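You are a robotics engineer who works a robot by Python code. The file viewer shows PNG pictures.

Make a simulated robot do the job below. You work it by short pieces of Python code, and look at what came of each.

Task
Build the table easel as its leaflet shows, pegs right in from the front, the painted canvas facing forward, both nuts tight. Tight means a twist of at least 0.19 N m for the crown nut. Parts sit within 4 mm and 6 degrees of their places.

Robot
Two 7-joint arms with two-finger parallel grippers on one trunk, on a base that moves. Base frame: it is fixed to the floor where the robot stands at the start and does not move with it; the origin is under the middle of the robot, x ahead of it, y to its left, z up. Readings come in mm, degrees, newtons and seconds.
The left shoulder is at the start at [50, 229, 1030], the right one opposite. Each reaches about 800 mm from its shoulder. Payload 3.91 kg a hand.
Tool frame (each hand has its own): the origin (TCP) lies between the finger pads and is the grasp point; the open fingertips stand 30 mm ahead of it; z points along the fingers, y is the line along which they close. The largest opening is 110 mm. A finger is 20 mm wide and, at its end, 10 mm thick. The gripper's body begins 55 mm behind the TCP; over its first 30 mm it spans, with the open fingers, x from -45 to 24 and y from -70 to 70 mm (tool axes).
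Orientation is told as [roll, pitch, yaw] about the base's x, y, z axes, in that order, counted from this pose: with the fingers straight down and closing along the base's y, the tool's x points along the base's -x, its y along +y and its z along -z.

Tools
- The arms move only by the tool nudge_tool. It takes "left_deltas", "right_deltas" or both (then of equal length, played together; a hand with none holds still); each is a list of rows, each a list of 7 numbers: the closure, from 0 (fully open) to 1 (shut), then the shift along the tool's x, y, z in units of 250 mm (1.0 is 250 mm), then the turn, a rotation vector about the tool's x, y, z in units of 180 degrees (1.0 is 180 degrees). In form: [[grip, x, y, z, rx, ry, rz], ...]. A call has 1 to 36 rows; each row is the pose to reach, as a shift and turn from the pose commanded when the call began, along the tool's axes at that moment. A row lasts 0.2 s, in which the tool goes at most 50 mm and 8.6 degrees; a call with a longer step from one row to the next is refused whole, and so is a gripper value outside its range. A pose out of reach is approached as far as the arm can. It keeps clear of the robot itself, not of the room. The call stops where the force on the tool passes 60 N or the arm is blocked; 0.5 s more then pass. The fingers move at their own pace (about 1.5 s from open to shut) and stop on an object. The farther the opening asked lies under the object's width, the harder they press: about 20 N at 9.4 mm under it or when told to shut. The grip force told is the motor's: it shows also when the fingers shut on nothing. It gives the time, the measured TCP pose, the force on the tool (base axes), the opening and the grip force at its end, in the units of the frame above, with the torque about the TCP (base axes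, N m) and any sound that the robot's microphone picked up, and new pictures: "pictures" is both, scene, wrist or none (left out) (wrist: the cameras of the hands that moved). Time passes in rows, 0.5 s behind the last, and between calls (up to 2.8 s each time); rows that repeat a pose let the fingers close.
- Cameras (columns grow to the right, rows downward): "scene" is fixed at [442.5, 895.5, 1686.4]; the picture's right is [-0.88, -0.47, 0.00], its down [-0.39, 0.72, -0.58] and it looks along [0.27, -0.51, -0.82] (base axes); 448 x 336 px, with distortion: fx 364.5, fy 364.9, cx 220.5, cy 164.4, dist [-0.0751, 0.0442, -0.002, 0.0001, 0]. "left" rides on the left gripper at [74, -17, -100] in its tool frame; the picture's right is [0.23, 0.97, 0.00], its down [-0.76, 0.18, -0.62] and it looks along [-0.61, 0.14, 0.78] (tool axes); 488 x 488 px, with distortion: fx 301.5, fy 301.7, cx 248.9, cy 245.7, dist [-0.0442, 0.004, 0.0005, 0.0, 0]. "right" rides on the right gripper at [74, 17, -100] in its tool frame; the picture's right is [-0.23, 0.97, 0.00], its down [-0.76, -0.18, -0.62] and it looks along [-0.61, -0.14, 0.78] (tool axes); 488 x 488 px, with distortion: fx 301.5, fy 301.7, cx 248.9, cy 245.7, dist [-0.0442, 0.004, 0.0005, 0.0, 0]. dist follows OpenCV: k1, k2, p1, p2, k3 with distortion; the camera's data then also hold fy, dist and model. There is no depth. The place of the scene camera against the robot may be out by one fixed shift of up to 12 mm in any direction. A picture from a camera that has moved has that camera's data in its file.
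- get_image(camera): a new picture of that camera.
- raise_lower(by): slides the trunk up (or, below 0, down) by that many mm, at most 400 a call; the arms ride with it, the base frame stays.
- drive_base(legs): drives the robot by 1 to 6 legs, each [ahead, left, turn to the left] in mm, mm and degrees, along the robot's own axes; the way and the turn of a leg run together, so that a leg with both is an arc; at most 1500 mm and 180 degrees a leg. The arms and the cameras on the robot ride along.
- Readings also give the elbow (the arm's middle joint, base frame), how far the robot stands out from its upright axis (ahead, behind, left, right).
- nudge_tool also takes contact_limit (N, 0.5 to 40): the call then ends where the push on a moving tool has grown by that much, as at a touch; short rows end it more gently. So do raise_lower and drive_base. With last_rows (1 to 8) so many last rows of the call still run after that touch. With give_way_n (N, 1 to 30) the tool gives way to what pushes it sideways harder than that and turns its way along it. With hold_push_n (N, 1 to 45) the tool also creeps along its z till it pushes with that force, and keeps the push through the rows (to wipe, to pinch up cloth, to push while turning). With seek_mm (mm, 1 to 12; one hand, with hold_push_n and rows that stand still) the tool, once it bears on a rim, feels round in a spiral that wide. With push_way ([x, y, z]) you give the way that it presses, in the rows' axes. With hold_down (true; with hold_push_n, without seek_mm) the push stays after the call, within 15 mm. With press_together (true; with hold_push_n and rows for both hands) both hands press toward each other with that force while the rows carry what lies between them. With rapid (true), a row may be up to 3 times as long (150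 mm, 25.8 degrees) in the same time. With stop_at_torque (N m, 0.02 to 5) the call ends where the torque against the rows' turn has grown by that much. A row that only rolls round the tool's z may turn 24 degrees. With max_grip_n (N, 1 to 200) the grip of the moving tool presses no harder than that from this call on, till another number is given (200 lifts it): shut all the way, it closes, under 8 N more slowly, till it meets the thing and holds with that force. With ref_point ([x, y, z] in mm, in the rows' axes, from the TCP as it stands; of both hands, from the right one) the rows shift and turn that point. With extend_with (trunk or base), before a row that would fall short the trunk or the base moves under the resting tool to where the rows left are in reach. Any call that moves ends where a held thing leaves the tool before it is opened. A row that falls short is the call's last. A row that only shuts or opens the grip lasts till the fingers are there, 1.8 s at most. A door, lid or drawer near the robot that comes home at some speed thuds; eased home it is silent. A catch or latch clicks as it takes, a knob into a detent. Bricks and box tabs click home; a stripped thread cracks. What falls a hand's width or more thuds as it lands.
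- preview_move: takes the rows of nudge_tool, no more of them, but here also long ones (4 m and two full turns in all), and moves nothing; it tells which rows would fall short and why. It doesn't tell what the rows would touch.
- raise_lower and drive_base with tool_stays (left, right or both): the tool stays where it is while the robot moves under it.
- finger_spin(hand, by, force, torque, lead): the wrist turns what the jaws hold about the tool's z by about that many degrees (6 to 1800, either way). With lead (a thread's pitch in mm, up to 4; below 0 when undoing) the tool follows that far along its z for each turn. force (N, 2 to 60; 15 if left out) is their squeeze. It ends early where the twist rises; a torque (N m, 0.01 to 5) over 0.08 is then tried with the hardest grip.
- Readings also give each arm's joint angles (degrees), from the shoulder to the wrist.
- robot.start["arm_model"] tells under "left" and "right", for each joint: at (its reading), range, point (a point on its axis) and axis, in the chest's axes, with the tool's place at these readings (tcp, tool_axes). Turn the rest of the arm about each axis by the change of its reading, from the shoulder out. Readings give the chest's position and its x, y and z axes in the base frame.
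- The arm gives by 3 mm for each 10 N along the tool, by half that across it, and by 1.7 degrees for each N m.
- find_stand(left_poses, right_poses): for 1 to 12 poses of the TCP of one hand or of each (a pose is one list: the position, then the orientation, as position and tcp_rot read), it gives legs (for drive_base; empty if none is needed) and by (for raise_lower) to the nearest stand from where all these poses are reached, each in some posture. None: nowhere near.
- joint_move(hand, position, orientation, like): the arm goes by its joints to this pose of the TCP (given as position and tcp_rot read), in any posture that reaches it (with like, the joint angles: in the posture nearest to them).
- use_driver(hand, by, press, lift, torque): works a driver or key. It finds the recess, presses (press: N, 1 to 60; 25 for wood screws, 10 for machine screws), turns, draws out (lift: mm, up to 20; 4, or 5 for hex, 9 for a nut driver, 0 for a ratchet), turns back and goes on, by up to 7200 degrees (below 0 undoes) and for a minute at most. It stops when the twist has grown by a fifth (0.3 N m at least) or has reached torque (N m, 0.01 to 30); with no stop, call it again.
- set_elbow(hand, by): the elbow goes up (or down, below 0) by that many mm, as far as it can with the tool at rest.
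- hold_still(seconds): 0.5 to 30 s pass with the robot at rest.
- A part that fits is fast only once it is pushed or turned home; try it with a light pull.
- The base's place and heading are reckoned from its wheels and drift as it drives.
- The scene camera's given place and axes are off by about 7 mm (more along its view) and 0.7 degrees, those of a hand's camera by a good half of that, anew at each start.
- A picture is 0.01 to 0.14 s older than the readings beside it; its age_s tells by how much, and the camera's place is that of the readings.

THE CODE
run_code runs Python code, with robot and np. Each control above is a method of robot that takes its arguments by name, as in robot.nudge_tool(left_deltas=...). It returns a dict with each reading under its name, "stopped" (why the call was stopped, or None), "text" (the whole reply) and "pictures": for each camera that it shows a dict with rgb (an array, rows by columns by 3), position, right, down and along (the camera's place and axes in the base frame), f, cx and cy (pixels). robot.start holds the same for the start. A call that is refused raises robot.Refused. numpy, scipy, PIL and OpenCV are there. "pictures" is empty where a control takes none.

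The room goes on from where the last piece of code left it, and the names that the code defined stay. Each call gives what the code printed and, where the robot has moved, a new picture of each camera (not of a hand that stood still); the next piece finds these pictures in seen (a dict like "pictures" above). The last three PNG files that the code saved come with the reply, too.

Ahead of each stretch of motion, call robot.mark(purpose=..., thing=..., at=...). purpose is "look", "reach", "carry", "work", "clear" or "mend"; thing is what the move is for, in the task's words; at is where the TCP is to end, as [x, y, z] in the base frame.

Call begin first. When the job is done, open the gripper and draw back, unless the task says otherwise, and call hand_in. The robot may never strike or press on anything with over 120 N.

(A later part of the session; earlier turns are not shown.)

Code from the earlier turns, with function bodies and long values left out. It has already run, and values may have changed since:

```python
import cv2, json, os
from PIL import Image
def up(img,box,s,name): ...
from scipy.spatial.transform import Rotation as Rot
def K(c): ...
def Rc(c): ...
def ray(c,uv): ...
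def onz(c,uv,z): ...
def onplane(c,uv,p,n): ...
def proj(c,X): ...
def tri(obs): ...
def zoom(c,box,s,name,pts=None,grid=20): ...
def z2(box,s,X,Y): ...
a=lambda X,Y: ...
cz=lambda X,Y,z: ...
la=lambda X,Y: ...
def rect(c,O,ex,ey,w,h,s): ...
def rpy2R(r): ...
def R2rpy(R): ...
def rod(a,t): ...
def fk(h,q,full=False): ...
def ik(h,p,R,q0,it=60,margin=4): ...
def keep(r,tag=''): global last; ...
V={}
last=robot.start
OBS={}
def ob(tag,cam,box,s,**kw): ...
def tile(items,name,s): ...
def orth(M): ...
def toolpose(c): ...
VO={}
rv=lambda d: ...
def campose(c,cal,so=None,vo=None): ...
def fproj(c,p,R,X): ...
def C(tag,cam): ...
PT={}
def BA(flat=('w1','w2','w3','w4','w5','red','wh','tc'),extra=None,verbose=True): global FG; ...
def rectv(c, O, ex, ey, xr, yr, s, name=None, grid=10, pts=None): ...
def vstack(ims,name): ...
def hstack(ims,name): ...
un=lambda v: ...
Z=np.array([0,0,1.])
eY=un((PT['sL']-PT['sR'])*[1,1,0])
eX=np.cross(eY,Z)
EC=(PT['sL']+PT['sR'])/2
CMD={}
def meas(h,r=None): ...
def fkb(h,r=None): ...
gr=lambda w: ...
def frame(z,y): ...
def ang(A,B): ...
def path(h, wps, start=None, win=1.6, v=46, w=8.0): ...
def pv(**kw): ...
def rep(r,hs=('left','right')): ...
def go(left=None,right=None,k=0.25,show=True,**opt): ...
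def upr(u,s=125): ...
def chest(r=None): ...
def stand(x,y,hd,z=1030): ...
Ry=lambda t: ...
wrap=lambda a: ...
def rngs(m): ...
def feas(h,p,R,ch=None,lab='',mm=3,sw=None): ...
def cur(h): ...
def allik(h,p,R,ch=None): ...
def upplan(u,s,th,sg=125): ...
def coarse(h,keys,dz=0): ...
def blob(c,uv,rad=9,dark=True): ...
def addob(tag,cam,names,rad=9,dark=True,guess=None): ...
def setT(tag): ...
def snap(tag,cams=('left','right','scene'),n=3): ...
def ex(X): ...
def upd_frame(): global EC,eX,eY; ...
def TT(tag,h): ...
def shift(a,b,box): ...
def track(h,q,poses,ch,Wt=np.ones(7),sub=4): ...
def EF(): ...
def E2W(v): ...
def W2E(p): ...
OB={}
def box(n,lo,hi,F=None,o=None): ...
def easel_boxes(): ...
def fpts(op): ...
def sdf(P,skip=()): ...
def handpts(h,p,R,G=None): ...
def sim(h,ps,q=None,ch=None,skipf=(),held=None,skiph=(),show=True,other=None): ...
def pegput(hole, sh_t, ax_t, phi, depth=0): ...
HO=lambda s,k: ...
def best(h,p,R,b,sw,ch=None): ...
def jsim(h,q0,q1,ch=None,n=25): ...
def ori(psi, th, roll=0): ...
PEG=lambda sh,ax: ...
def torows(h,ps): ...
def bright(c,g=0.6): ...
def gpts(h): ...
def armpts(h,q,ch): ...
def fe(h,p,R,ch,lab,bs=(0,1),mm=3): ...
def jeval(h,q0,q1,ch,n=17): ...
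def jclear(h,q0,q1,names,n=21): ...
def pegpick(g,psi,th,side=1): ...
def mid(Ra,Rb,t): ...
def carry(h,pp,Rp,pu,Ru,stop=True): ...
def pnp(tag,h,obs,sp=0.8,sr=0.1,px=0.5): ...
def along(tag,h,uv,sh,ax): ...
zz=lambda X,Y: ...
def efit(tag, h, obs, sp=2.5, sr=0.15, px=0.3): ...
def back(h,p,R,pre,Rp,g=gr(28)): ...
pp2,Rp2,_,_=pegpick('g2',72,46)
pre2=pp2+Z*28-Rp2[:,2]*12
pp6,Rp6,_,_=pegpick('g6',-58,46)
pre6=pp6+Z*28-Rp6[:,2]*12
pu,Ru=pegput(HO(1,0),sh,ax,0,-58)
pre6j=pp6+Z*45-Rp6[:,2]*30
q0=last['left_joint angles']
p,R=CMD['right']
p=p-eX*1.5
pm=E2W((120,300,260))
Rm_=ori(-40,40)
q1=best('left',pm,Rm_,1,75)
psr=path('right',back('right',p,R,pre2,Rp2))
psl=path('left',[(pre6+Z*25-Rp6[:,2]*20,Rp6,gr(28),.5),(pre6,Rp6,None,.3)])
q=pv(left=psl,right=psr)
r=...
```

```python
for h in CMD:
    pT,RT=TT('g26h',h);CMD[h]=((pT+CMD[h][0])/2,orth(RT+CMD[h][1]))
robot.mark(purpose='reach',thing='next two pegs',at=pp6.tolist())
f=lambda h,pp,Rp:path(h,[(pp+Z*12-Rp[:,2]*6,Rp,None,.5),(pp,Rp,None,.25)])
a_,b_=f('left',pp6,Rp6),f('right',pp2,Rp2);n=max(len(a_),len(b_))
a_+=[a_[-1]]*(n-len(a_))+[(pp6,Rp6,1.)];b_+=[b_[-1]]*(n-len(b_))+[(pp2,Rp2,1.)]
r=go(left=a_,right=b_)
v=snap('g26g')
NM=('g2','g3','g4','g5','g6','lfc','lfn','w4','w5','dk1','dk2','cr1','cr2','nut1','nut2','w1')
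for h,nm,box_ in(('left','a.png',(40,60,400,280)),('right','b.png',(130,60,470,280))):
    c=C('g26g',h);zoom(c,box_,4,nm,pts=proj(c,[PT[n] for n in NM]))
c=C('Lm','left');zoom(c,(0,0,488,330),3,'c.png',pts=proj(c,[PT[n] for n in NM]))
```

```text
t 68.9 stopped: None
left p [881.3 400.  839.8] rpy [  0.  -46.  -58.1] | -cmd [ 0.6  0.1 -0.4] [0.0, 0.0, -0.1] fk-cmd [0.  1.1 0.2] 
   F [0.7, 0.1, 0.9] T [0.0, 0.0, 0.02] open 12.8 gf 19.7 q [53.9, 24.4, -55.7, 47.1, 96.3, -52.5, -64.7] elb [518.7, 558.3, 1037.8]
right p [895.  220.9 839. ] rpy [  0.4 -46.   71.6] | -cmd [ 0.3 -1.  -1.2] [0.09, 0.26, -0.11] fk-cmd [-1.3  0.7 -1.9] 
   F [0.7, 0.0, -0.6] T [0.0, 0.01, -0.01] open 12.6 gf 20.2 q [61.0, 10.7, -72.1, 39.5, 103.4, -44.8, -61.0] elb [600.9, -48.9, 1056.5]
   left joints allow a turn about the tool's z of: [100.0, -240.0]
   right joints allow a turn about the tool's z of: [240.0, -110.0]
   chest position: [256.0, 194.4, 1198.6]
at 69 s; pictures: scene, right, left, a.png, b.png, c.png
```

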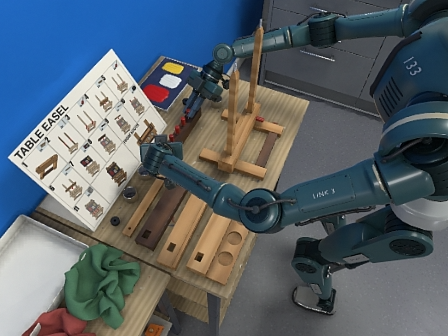

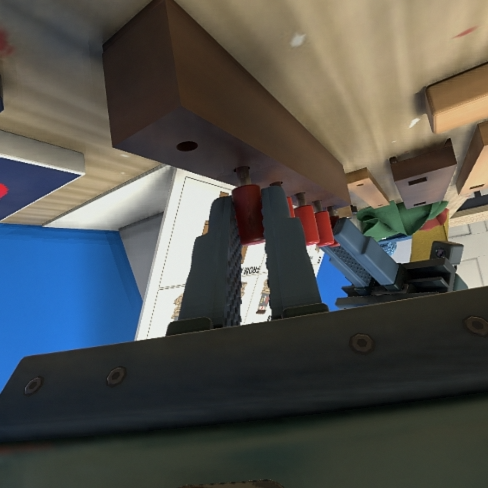

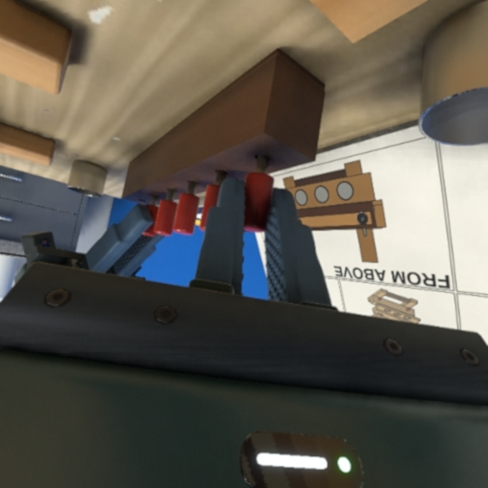

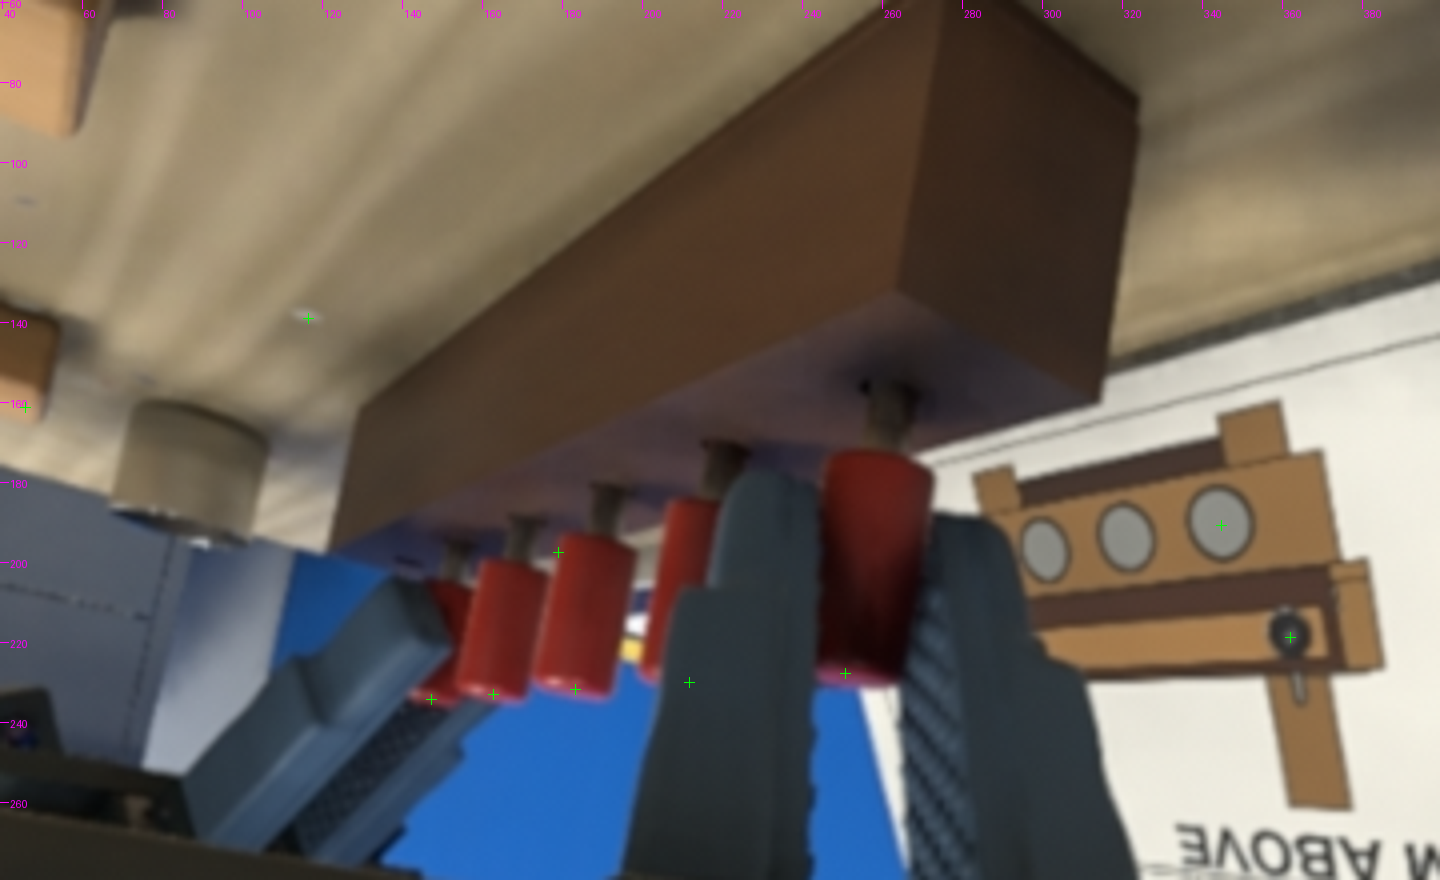

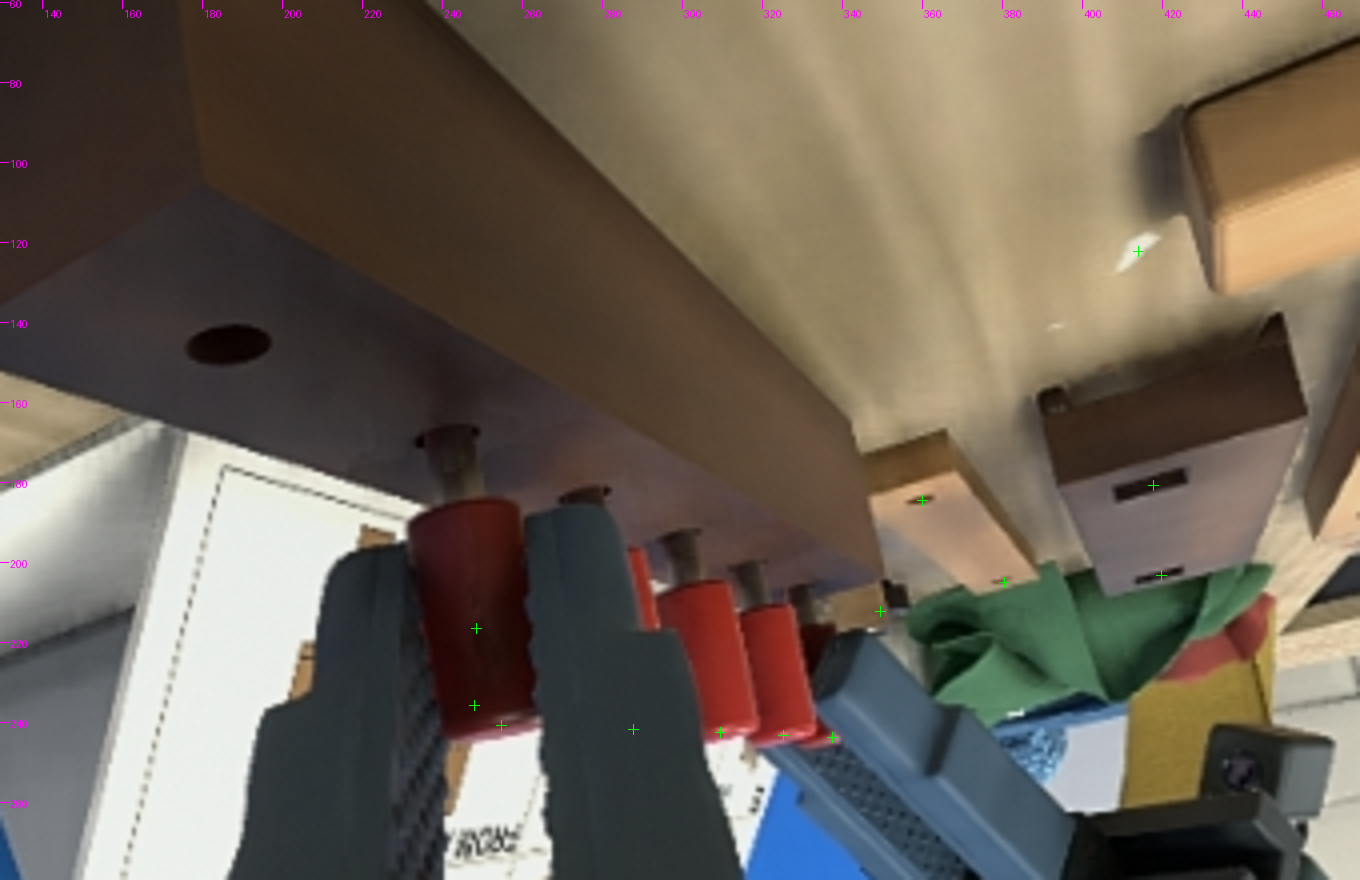

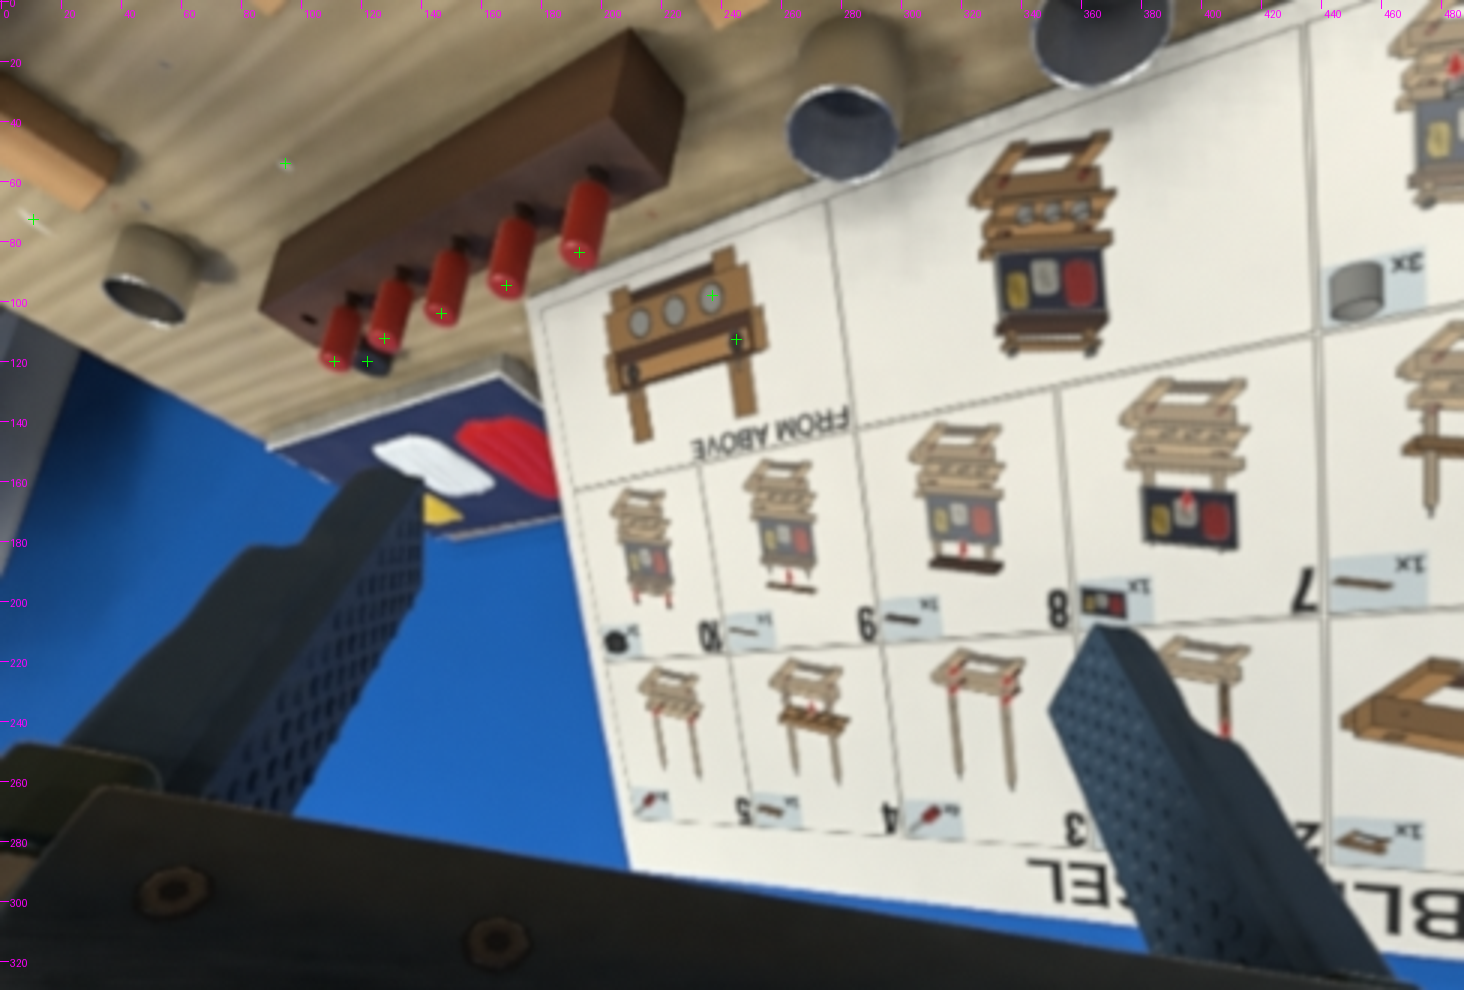

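```python
ob('Lm','left',(0,0),3,w5=(285,164),g2=(336,361),g3=(385,340),g4=(441,315),g5=(507,287),g6=(579,254),lfc=(710,298),lfn=(735,341))
ob('g26h','left',(130,40),3.3,g6=(440,406),g3=(151,503),g2=(98,521),lfc=(718,353),lfn=(773,437))
ob('g26h','right',(130,40),3.3,g2=(1173-796,437),g6=(1448-796,557),cr1=(1523-796,392),lfc=(1168-796,483),lfn=(1166-796,548))
ob('g26g','left',(40,60),4,w5=(307,315),g3=(492,692),g4=(574,687),lfc=(1221,523),lfn=(1289,634))
ob('g26g','right',(130,60),4,w4=(1137,251),dk1=(1151,484),dk2=(1160,575),cr1=(919,499),cr2=(1003,580),g5=(784,737))
OBS['w5'][('g26g','right')]=blob(V['g26g']['right'],(298,40),10,False)
OBS['w4'][('g26g','left')]=blob(V['g26g']['left'],(100,14),14,False)
for n,u in dict(nut1=(74,130.6),w5=(328,79),w4=z2((280,110),7,993,172),dk1=z2((280,110),7,1020,521),dk2=z2((280,110),7,1038,658),cr1=z2((280,110),7,646,543),cr2=z2((280,110),7,780,664)).items(): OBS[n][('g1g','right')]=u
ex0=ex
def ex(X): return ex0(X)+[(np.linalg.norm(X['cr1']-X['cr2'])-180)/.3]+[(X['g%d'%i][2]-X['w5'][2]-75)/.4 for i in range(1,7)]
BA(extra=ex);ZT=np.mean([PT[n][2] for n in('w1','w2','w3','w4','w5')]);print('\nZT',ZT);upd_frame()
INH={}
for h,g in(('left','g6'),('right','g2')):
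    pT,RT=TT('g26g',h);s_=RT.T@(np.r_[PT[g][:2],ZT+50]-pT);a_=RT.T@(-Z);print(h,s_,a_.round(3).tolist(),VO[('g26g',h)].round(2).tolist());s_[1]=0;a_[1]=0;INH[h]=(s_,un(a_))
```

```text
('Lm', 'left') rms 0.22 []
('g1g', 'right') rms 0.18 []
('g1h', 'right') rms 0.20 []
('g26g', 'left') rms 0.11 []
('g26g', 'right') rms 0.14 []
('g26h', 'left') rms 0.09 []
('g26h', 'right') rms 0.13 []
('s1', 'left') rms 0.09 []
('s1', 'right') rms 0.12 []
('start', 'left') rms 0.17 []
('start', 'right') rms 0.10 []
('start', 'scene') rms 0.19 [('tc', [-0.0, -0.9])]
('u1h', 'right') rms 0.11 []
('u2g', 'right') rms 0.02 []
('u2h', 'right') rms 0.05 []
('u2i', 'right') rms 0.10 []
('u2j', 'right') rms 0.20 []
('u2o', 'right') rms 0.16 []
left fing [-0.1  0.   0.1 -0.5 -0.   0.2 -0.1 -0. ]
right fing [ 0.2  0.   0.1  0.6 -0.4 -0.2  0.3  0. ]
left [-0.05, -2.99, -2.55, 0.01, 0.0, -0.15]
right [1.86, -1.36, 3.32, -0.53, 0.0, 0.02]
scene [3.23, 6.32, -5.81, 0.06, 0.9, -0.62]
fg [-0.3  0.9 -0.1] so {0: array([-0.3, -3.1, -0.2])}
u1h1 [627.1 -31.6 775.5]; u1h2 [681.9 -27.7 775.6]; u1h3 [736.8 -24.  775.6]; u2h1 [619.    9.3 775.5]; u2h2 [673.5  16.6 775.6]; u2h3 [728.1  23.8 775.7]; sR [728.  134.7 825. ]; pR [706.7 132.4 800. ]; w1 [824.2  59.7 759.7]; tc [585.2 -65.3 759.5]; tray1 [654.2 443.6 787.4]; tray2 [641.4 623.1 788. ]; led1 [736.5 452.7 779.7]; led2 [719.7 632.  779.8]; rec1 [591.3 467.3 773. ]; rec2 [586.5 529.  773.8]; red [559.6 348.9 759.7]; wh [540.5 584.8 759.7]; pL [690.3 311.5 800.4]; w2 [644.2 356.6 759.5]; w3 [672.4 402.9 759.6]; blue [608.7 327.9 760.9]; sL [711.8 313.9 824.5]; dk1 [808.8 454.4 784. ]; dk2 [796.2 633.9 783.9]; cr1 [863.9 458.  771. ]; cr2 [851.1 637.5 770.9]; w4 [810.7 358.5 759.5]; w5 [859.2 225.  759.6]; nut1 [961.4 152.8 773.9]; nut2 [900.7 638.1 771. ];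 g1 [901.7 197.8 834.6]; g2 [899.1 235.9 834.7]; g3 [896.2 273.7 834.7]; g5 [891.4 349.6 834.5]; g6 [888.3 387.3 834.5]; lfc [968.6 382.7 789.6]; lfn [977.8 392.7 807.1]; g4 [893.7 311.3 834.6]; 
ZT 759.5976099528265
left [12.1 -0.6 32.1] [0.72, 0.0, 0.694] [0.13, -0.05, 0.45, -0.0, -0.01, 0.01]
right [10.6  0.1 31.1] [0.719, -0.005, 0.695] [-0.04, 0.12, -0.01, 0.03, 0.01, 0.02]
at 69 s; pictures: none, as the robot has not moved
```

```python
ES={'R':PT['sR']+eX*2.0-eY*.5,'L':PT['sL']-eX*.6-eY*.5};ZT=759.9
def upd_frame():
    global eX,eY,EC
    eY=un((ES['L']-ES['R'])*[1,1,0]);eX=np.cross(eY,Z);EC=(ES['L']+ES['R'])/2;easel_boxes()
upd_frame()
for h in CMD:
    pT,RT=TT('g26g',h);CMD[h]=((pT+CMD[h][0])/2,orth(RT+CMD[h][1]))
pul,Rul=pegput(HO(1,0),*INH['left'],0,-58);pur,Rur=pegput(HO(-1,1),*INH['right'],0,-58)
psl=path('left',carry('left',*CMD['left'],pul,Rul));psr=path('right',carry('right',*CMD['right'],pur,Rur))
sim('left',psl,skipf=('pegs',),held=PEG(*INH['left']),skiph=('pegs','rack','table'));sim('right',psr,skipf=('pegs',),held=PEG(*INH['right']),skiph=('pegs','rack','table'))
def mutual(a,b):
    n=max(len(a),len(b));a=a+[a[-1]]*(n-len(a));b=b+[b[-1]]*(n-len(b));m=[]
    for x,y in zip(a,b):
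        A_=np.r_[handpts('left',x[0],x[1]),handpts('left',x[0],x[1],fpts(30))];B_=np.r_[handpts('right',y[0],y[1]),handpts('right',y[0],y[1],fpts(30))]
        m.append((np.linalg.norm(A_[:,None,:3]-B_[None,:,:3],axis=2)-A_[:,None,3]-B_[None,:,3]).min())
    return np.round(min(m))
print(mutual(psl,psr))
q=pv(left=psl+[(pul+eX*58,Rul,1)],right=psr+[(pur+eX*58,Rur,1)])
def pegview(tag,h,hole,name,s=4,box=(160,20,340,260)):
    c=C(tag,h);pT,RT=TT(tag,h);sh,ax=INH[h]
    zoom(c,box,s,name,grid=10,pts=proj(c,[hole]+[pT+RT@(sh+ax*t) for t in(0,46)]))
    print(h,'tip',W2E(pT+RT@(sh+46*ax)),'axis',(EF().T@RT@ax).round(3).tolist(),'T-cmd',EF().T@(pT-CMD[h][0]))
if 'every row' in q['text']:
    robot.mark(purpose='carry',thing='two pegs',at=(pur+eX*58).tolist())
    r=go(left=psl,right=psr);v=snap('g26o')
    pegview('g26o','left',HO(1,0),'a.png');pegview('g26o','right',HO(-1,1),'b.png')
```

```text
left 23 rows err 0.0 margin 8 (j4 row 16) arm (156.7, 'upL', 14, 12) hand (45.7, 'upL', 30, 13) fing (6.2, 'footL', 0, 21) held (5.0, 'beam', 2, 22) qend [49, 30, -105, 121, -2, -91, -76]
right 24 rows err 0.0 margin 8 (j4 row 18) arm (46.8, 'upR', 12, 0) hand (42.0, 'pegs', 78, 0) fing (19.3, 'rack', 19, 0) held (5.0, 'upR', 2, 23) qend [63, 36, -108, 129, 7, -89, -76]
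40.0
25 rows: every row is in reach
t 74.1 stopped: None
left p [601.7 302.3 814. ] rpy [   0.1   44.1 -173.9] | -cmd [ 0.9  0.5 -0.6] [-0.06, -0.14, 0.03] fk-cmd [ 0.2 -0.1 -0.7] 
   F [0.3, -1.1, 0.0] T [-0.01, 0.0, 0.03] open 12.8 gf 19.7 q [49.8, 30.3, -105.8, 120.9, -2.2, -91.1, -75.3] elb [486.8, 580.9, 1018.5]
right p [634.6 123.9 870.7] rpy [   0.1   44.1 -173.9] | -cmd [-0.7 -0.5  0.8] [-0.06, -0.11, 0.03] fk-cmd [-0.7 -1.2  0.3] 
   F [0.0, -0.5, 0.0] T [0.03, -0.01, -0.04] open 12.7 gf 19.7 q [64.0, 35.2, -109.4, 129.5, 7.8, -89.6, -75.0] elb [571.6, -174.1, 1074.8]
   left joints allow a turn about the tool's z of: [140.0, -200.0]
   right joints allow a turn about the tool's z of: [260.0, -140.0]
   chest position: [255.9, 193.3, 1196.6]
left tip [-33.9  90.2  39.4] axis [1.0, 0.0, 0.002] T-cmd [-0.1  0.2 -0.6]
right tip [-20.4 -90.6  95.1] axis [1.0, -0.001, 0.002] T-cmd [-0.2 -0.3 -0.1]
at 74 s; pictures: scene, right, left, a.png, b.png
```

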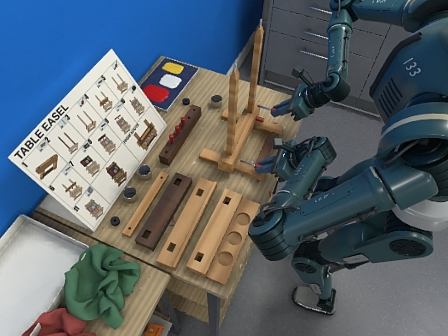

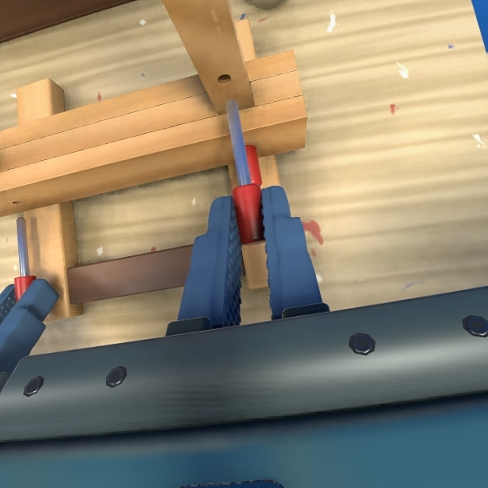

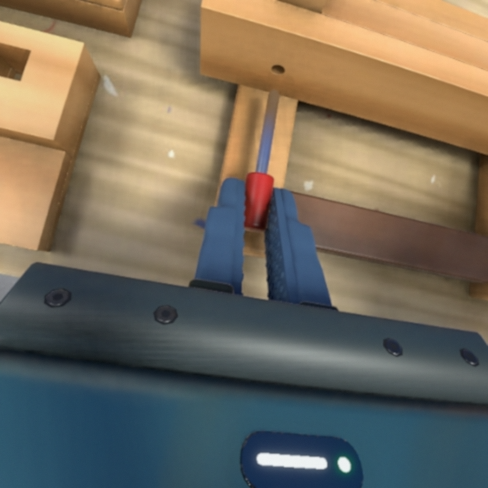

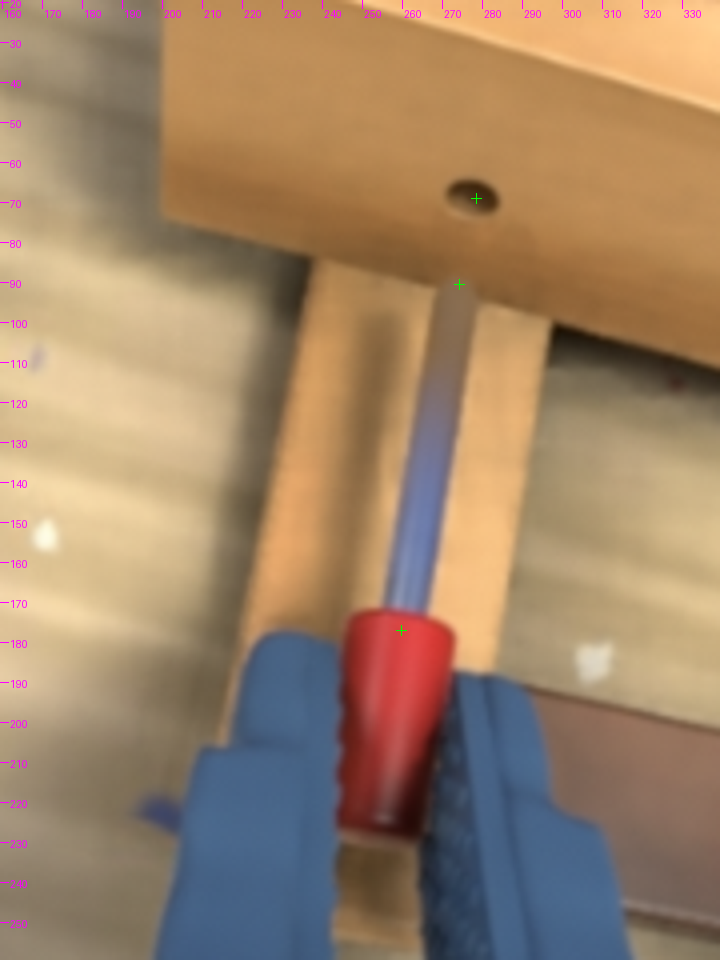

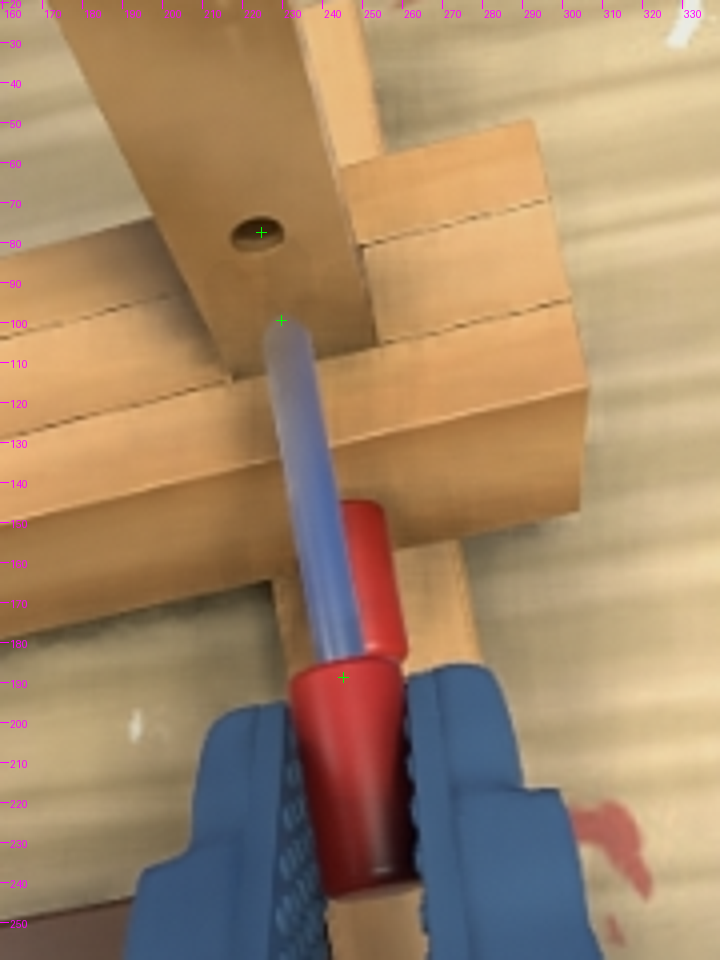

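```python
c=C('g26o','right');pT,RT=TT('g26o','left');sh,ax=INH['left']
pr=proj(c,[HO(1,0)]+[pT+RT@(sh+ax*t) for t in(0,43,46)]);print(pr)
zoom(c,(0,190,50,300),9,'a.png',grid=10,pts=pr)
cl=C('g26o','left');print(blob(cl,(277.5,68.6),10),blob(c,(223.8,78),10),blob(c,pr[0],6))
```

```text
[[ 18.4 203.4]
 [ 25.  278.5]
 [ 20.2 222.5]
 [ 19.9 218.6]]
(np.float64(277.7211647381024), np.float64(69.29289442365324)) (np.float64(223.8113354475835), np.float64(77.73291182823465)) (np.float64(18.72457810471657), np.float64(205.1598874945911))
at 74 s; pictures: a.png
```

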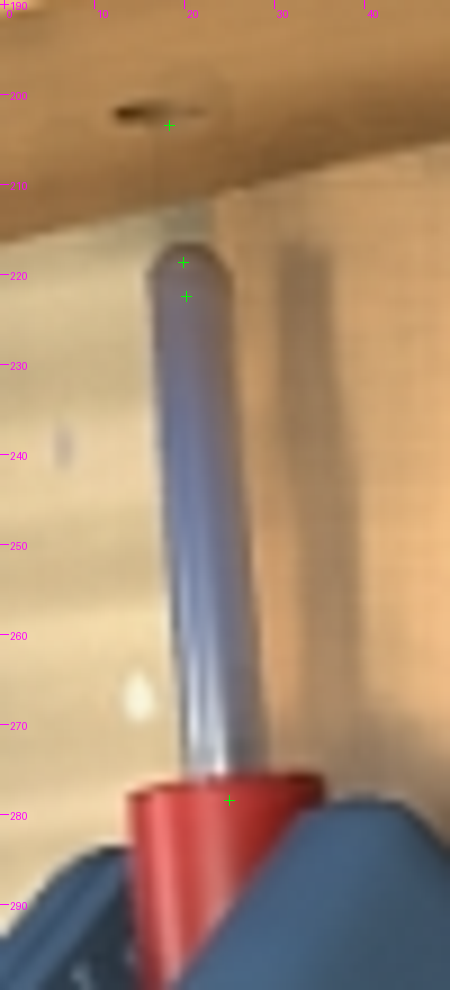

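```python
def adj(tag,h,dy,dz,pitch=0.6):
    pT,RT=TT(tag,h);sh,ax=INH[h];tip=pT+RT@(sh+46*ax)
    R=Rot.from_rotvec(-eY*np.radians(pitch)).as_matrix()@RT
    pc,Rk=CMD[h];CMD[h]=(pT,RT)
    return tip+eY*dy+Z*dz-R@(sh+46*ax),R
pl,Rl=adj('g26o','left',.4,1.3);pr_,Rr=adj('g26o','right',.7,.7)
ds=(3,6,9,11,13,15,17,19,20,20,20,20)
robot.mark(purpose='work',thing='two pegs',at=(pr_+eX*58).tolist())
r=go(left=[(pl+eX*d,Rl,1) for d in ds],right=[(pr_+eX*d,Rr,1) for d in ds],contact_limit=4,k=0)
print(r.get('left_mean force'),r.get('right_mean force'))
v=snap('g26i');pegview('g26i','left',HO(1,0),'a.png');pegview('g26i','right',HO(-1,1),'b.png')
```

```text
t 76.6 stopped: None
left p [621.2 303.9 815.4] rpy [  -0.1   44.5 -174.1] | -cmd [ 0.7 -0.6  1. ] [0.13, 0.21, -0.04] fk-cmd [ 0.7 -0.3  1. ] 
   F [-0.3, 0.1, -1.9] T [-0.02, 0.08, -0.05] open 12.8 gf 20.7 q [51.2, 30.4, -104.6, 118.6, -0.5, -88.6, -76.5] elb [488.3, 584.0, 1020.4]
right p [653.8 126.1 870.7] rpy [   0.3   44.8 -173.7] | -cmd [-0.8 -0.6  0.9] [-0.17, -0.13, 0.14] fk-cmd [ 0.2 -0.2  0.3] 
   F [0.4, 0.1, -0.1] T [-0.01, -0.02, 0.01] open 12.7 gf 20.4 q [65.7, 34.6, -109.3, 126.4, 9.1, -87.0, -75.5] elb [577.1, -173.3, 1083.3]
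   left joints allow a turn about the tool's z of: [140.0, -210.0]
   right joints allow a turn about the tool's z of: [260.0, -130.0]
   chest position: [256.8, 193.4, 1197.8]
[-0.8, -0.42, -1.59] [0.01, 0.52, 0.19]
left tip [-13.5  90.4  40.8] axis [1.0, -0.0, 0.01] T-cmd [ 0.4 -0.2  0.3]
right tip [ -0.5 -90.3  96.2] axis [1.0, -0.001, 0.013] T-cmd [-0.1 -0.3  0.3]
at 77 s; pictures: scene, right, left, a.png, b.png
```

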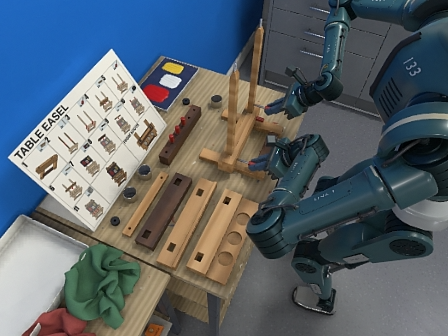

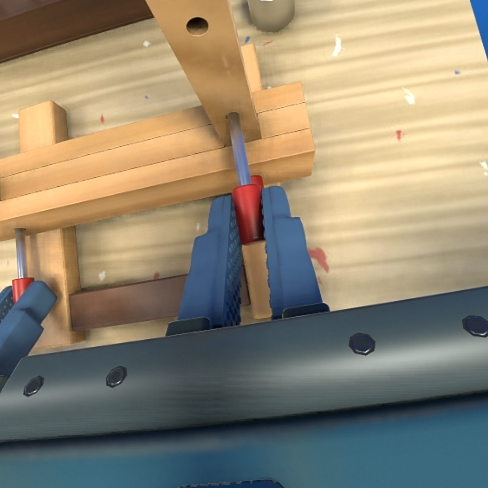

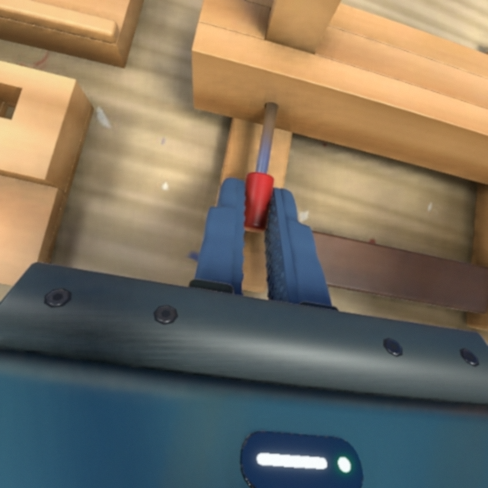

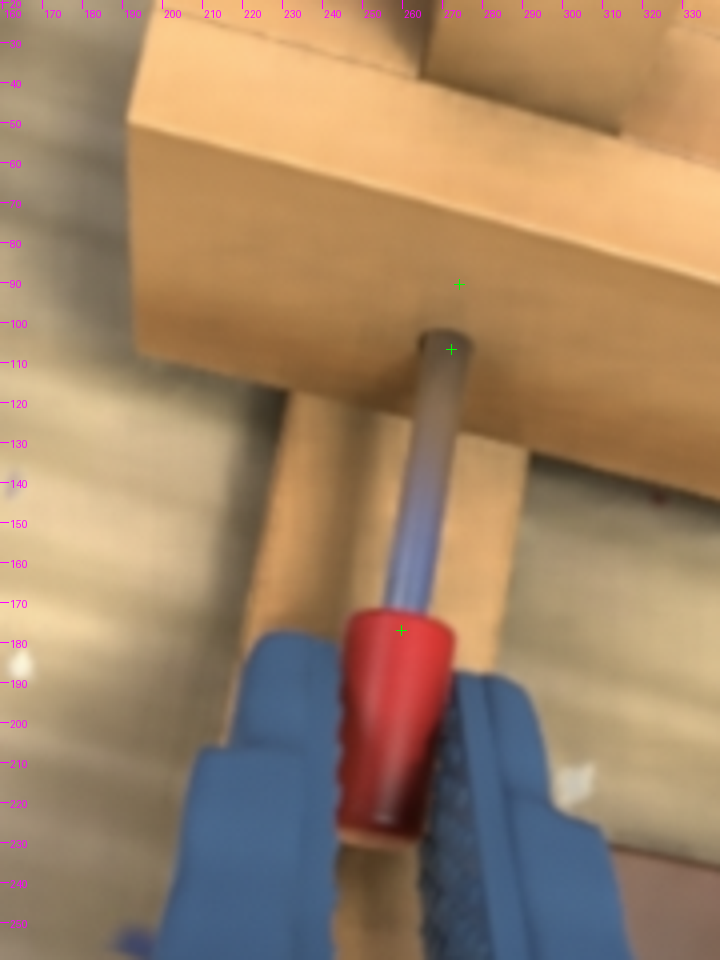

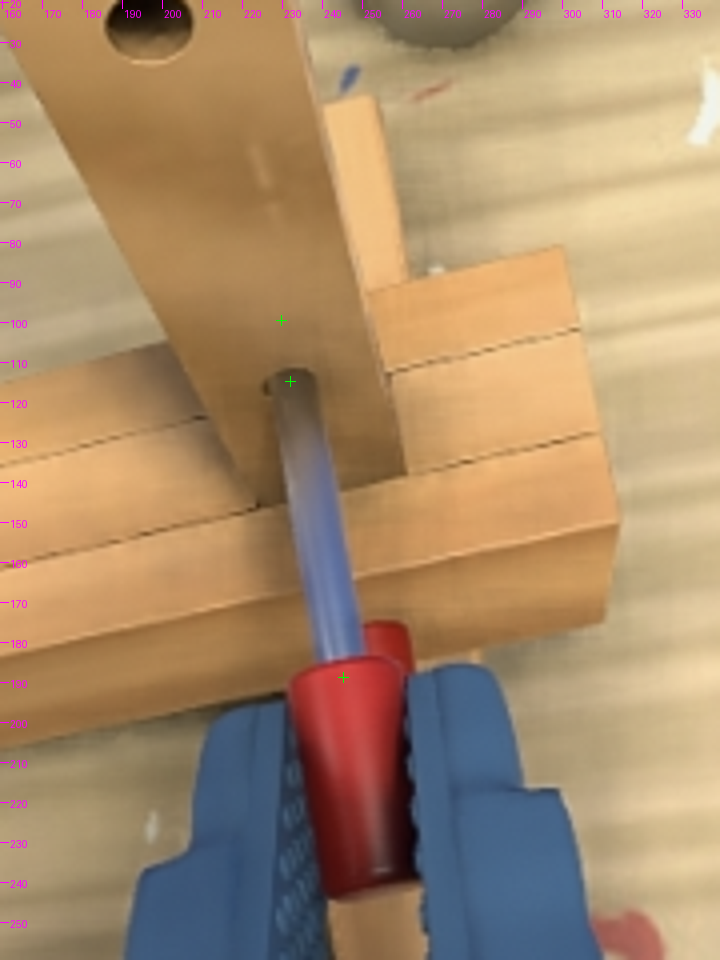

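```python
rl=along('g26i','left',(270.7,105.5),*INH['left']);rr=along('g26i','right',(231.8,115.2),*INH['right']);print(rl,rr)
def push(h,rem,off,n=9):
    p,R=CMD[h];ds=list(np.linspace(2,rem-2.5,n))+[rem-.5,rem+1,rem+1,rem+1,rem+1]
    return [(p+off+eX*d,R,1) for d in ds]
r=go(left=push('left',rl,-Z*.8),right=push('right',rr,eY*.3),contact_limit=5,k=0)
print(r.get('left_mean force'),r.get('right_mean force'))
v=snap('g26j');pegview('g26j','left',HO(1,0),'a.png',box=(160,90,340,260),s=5);pegview('g26j','right',HO(-1,1),'b.png',box=(160,90,340,260),s=5)
```

```text
37.67084210056004 37.692682494590926
t 79.6 stopped: None
left p [659.3 307.2 814.2] rpy [  -0.2   44.5 -174. ] | -cmd [ 0.3 -1.3  0.6] [0.2, 0.22, 0.13] fk-cmd [ 0.4 -1.   1.7] 
   F [-2.9, 0.3, -0.4] T [0.0, 0.02, 0.02] open 12.8 gf 20.5 q [54.4, 30.0, -103.1, 113.4, 3.4, -83.2, -78.2] elb [497.6, 579.7, 1031.5]
right p [692.7 131.6 869.9] rpy [   0.4   44.8 -173.8] | -cmd [-0.4  0.6  0.1] [-0.24, -0.13, -0.03] fk-cmd [-0.7  0.6  0.5] 
   F [0.2, -1.9, 0.0] T [-0.03, 0.03, -0.06] open 12.7 gf 20.3 q [67.7, 34.0, -107.1, 120.3, 12.8, -81.5, -78.4] elb [582.7, -169.8, 1088.5]
   left joints allow a turn about the tool's z of: [130.0, -220.0]
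   right joints allow a turn about the tool's z of: [260.0, -130.0]
   chest position: [256.5, 193.4, 1197.9]
[-2.26, 0.97, -0.47] [-0.31, -1.7, 0.15]
left tip [24.6 89.6 40.3] axis [1.0, 0.001, 0.011] T-cmd [-0.1 -1.1  0.5]
right tip [ 37.8 -89.2  96.1] axis [1.0, -0.003, 0.013] T-cmd [-0.5  0.6  0.2]
at 80 s; pictures: scene, right, left, a.png, b.png
```

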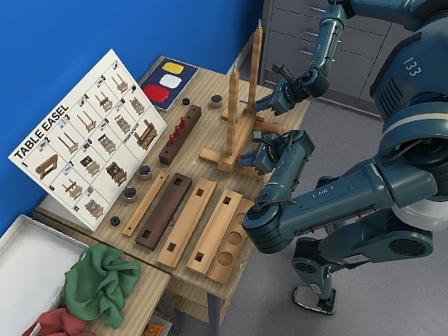

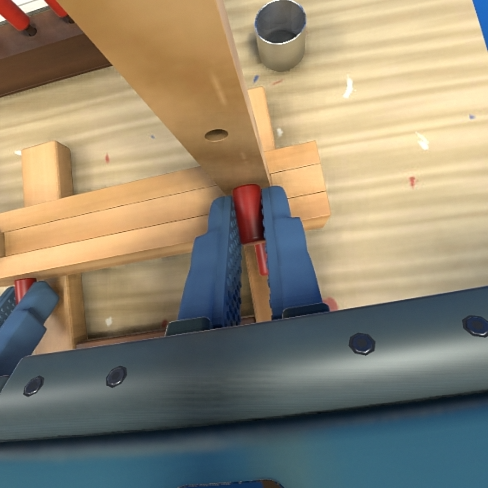

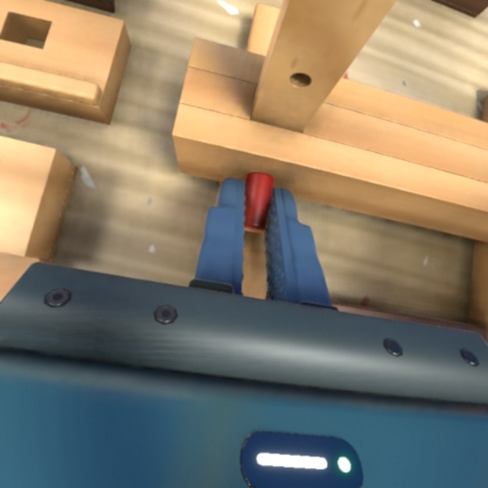

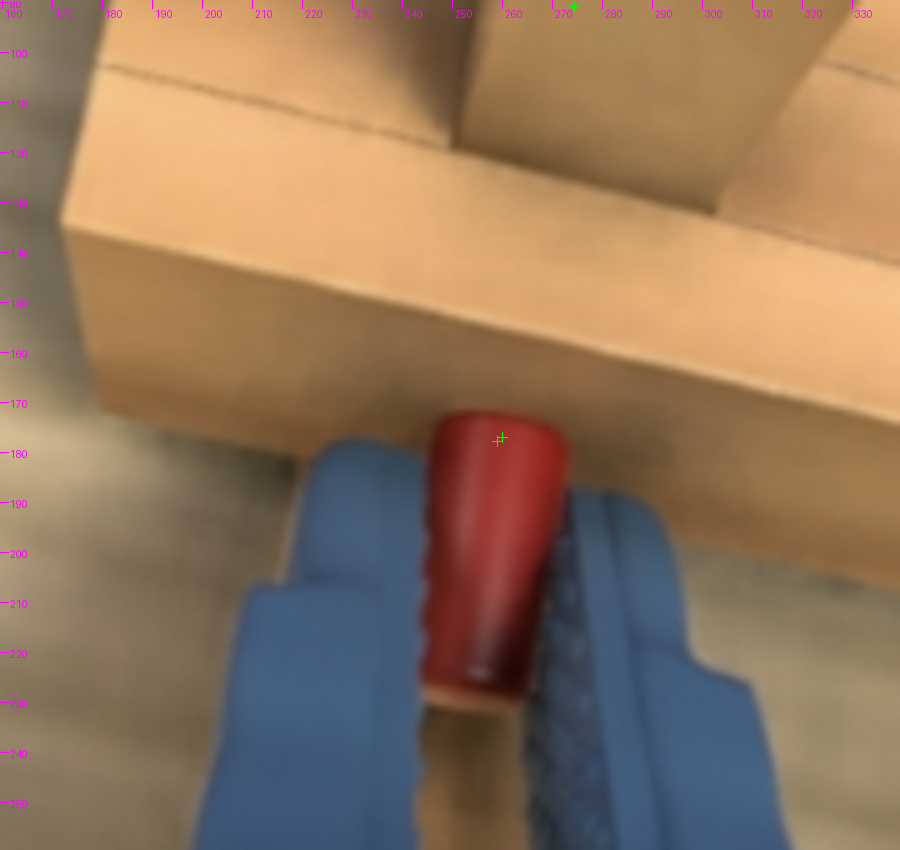

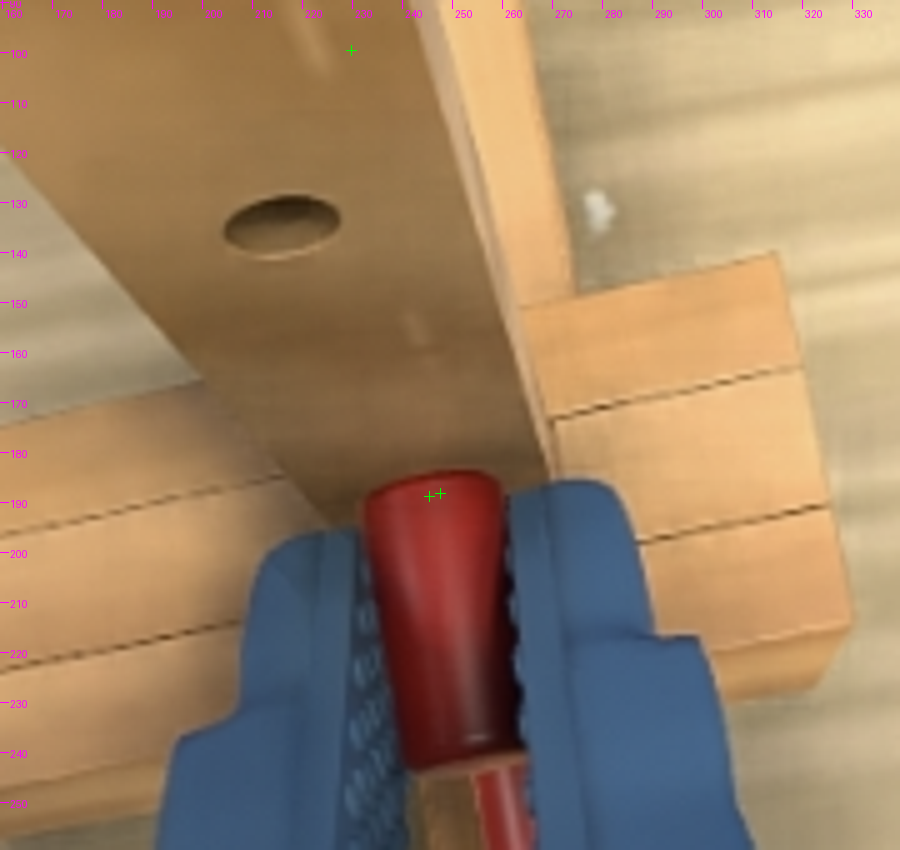

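```python
zz=lambda X,Y:z2((160,90),5,X,Y)
efit('g26j','right',[((-8,-90,150),zz(282,228)),((-22,-130,65),zz(851,622)),((-8.3,-130,65),zz(828,506)),((8.3,-130,65),zz(802,366)),((22,-130,65),zz(778,251)),((8.3,-101.3,65),zz(553,417))],sp=1)
pT,RT=TT('g26j','right');print('R shoulder',W2E(pT+RT@INH['right'][0]))
efit('g26j','left',[((-22,130,65),zz(61,221)),((-22,130,20),zz(101,409)),((-8.3,130,65),zz(99,64)),((-8.3,101.3,65),zz(449,148)),((-8.3,78.7,65),zz(715,215))],sp=1)
pT,RT=TT('g26j','left');print('L shoulder',W2E(pT+RT@INH['left'][0]))
pL,RL=CMD['left'];pR,RR=CMD['right']
pp5,Rp5,_,_=pegpick('g5',-60,46);pre5=pp5+Z*28-Rp5[:,2]*12
pp3,Rp3,_,_=pegpick('g3',76,46);pre3=pp3+Z*28-Rp3[:,2]*12
psl=path('left',back('left',pL,RL,pre5,Rp5),start=(pL,RL,gr(28)));sim('left',psl)
b=back('right',pR,RR,pre3,Rp3);b=b[:2]+[(E2W([20,-275,190]),b[2][1])]
psr=path('right',b,start=(pR,RR,gr(28)));sim('right',psr);print(mutual(psl,psr))
q=pv(left=psl,right=psr)
if 'every row' in q['text']:
    robot.mark(purpose='clear',thing='two pegs',at=pL.tolist())
    go(left=[(pL-eX*.7,RL,gr(28))],right=[(pR-eX*.3,RR,gr(28))],show=False)
    robot.mark(purpose='reach',thing='fourth peg',at=pp5.tolist())
    r=go(left=psl,right=psr);v=snap('g5h')
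    c=C('g5h','left');zoom(c,(130,40,370,260),4,'a.png',pts=proj(c,[PT[n] for n in('g3','g4','g5','lfc','lfn')]))
```

```text
pnp [0.18, -0.88, -0.33, 0.18, -0.37, 0.45] res [0.2, 0.2, 0.6, 0.4, 0.3, -0.3, -0.4, -0.4, -0.3, 0.0, -0.8, -0.1]
  easel seems shifted by [-0.1  0.9  0.3]
R shoulder [ -8.  -89.7  95.4]
pnp [-1.13, -0.19, 0.93, -0.02, 0.11, 0.24] res [0.2, 0.3, -0.1, 0.7, -0.2, -0.3, 0.3, -0.0, -0.3, -0.3]
  easel seems shifted by [ 1.1  0.1 -0.9]
L shoulder [-22.6  89.7  40.6]
left 21 rows err 0.0 margin 10 (j4 row 5) arm (145.8, 'upL', 13, 20) hand (45.0, 'upL', 30, 7) fing (8.9, 'beam', 28, 0) held None qend [58, 26, -62, 55, 97, -52, -57]
right 12 rows err 0.0 margin 10 (j4 row 4) arm (135.5, 'upR', 14, 0) hand (35.0, 'upR', 112, 0) fing (8.1, 'upR', 27, 0) held None qend [76, 66, -86, 104, 86, -58, -84]
41.0
21 rows: every row is in reach
t 85.1 stopped: None
left p [880.4 369.9 877.2] rpy [ -0.7 -46.  -59.5] | -cmd [0.7 0.2 0.4] [-0.24, 0.42, -0.0] fk-cmd [ 0.2 -0.3 -0.3] 
   F [-0.7, 0.6, 0.5] T [-0.01, 0.01, 0.0] open 27.9 gf 0.1 q [57.8, 26.2, -61.7, 54.6, 97.1, -52.1, -56.6] elb [521.3, 567.1, 1053.9]
right p [768.8 -46.2 950.9] rpy [-24.4  -5.8 127.4] | -cmd [-0.4  1.3  1. ] [0.09, 0.0, 0.32] fk-cmd [ 1.6 -0.   1.4] 
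   F [0.3, -0.7, 0.0] T [-0.02, 0.02, 0.06] open 27.8 gf 0.0 q [76.6, 66.2, -87.0, 103.8, 86.1, -57.5, -84.8] elb [485.9, -292.7, 1164.5]
   left joints allow a turn about the tool's z of: [110.0, -230.0]
   right joints allow a turn about the tool's z of: [250.0, -80.0]
   chest position: [257.2, 192.7, 1198.5]
at 85 s; pictures: scene, right, left, a.png
```

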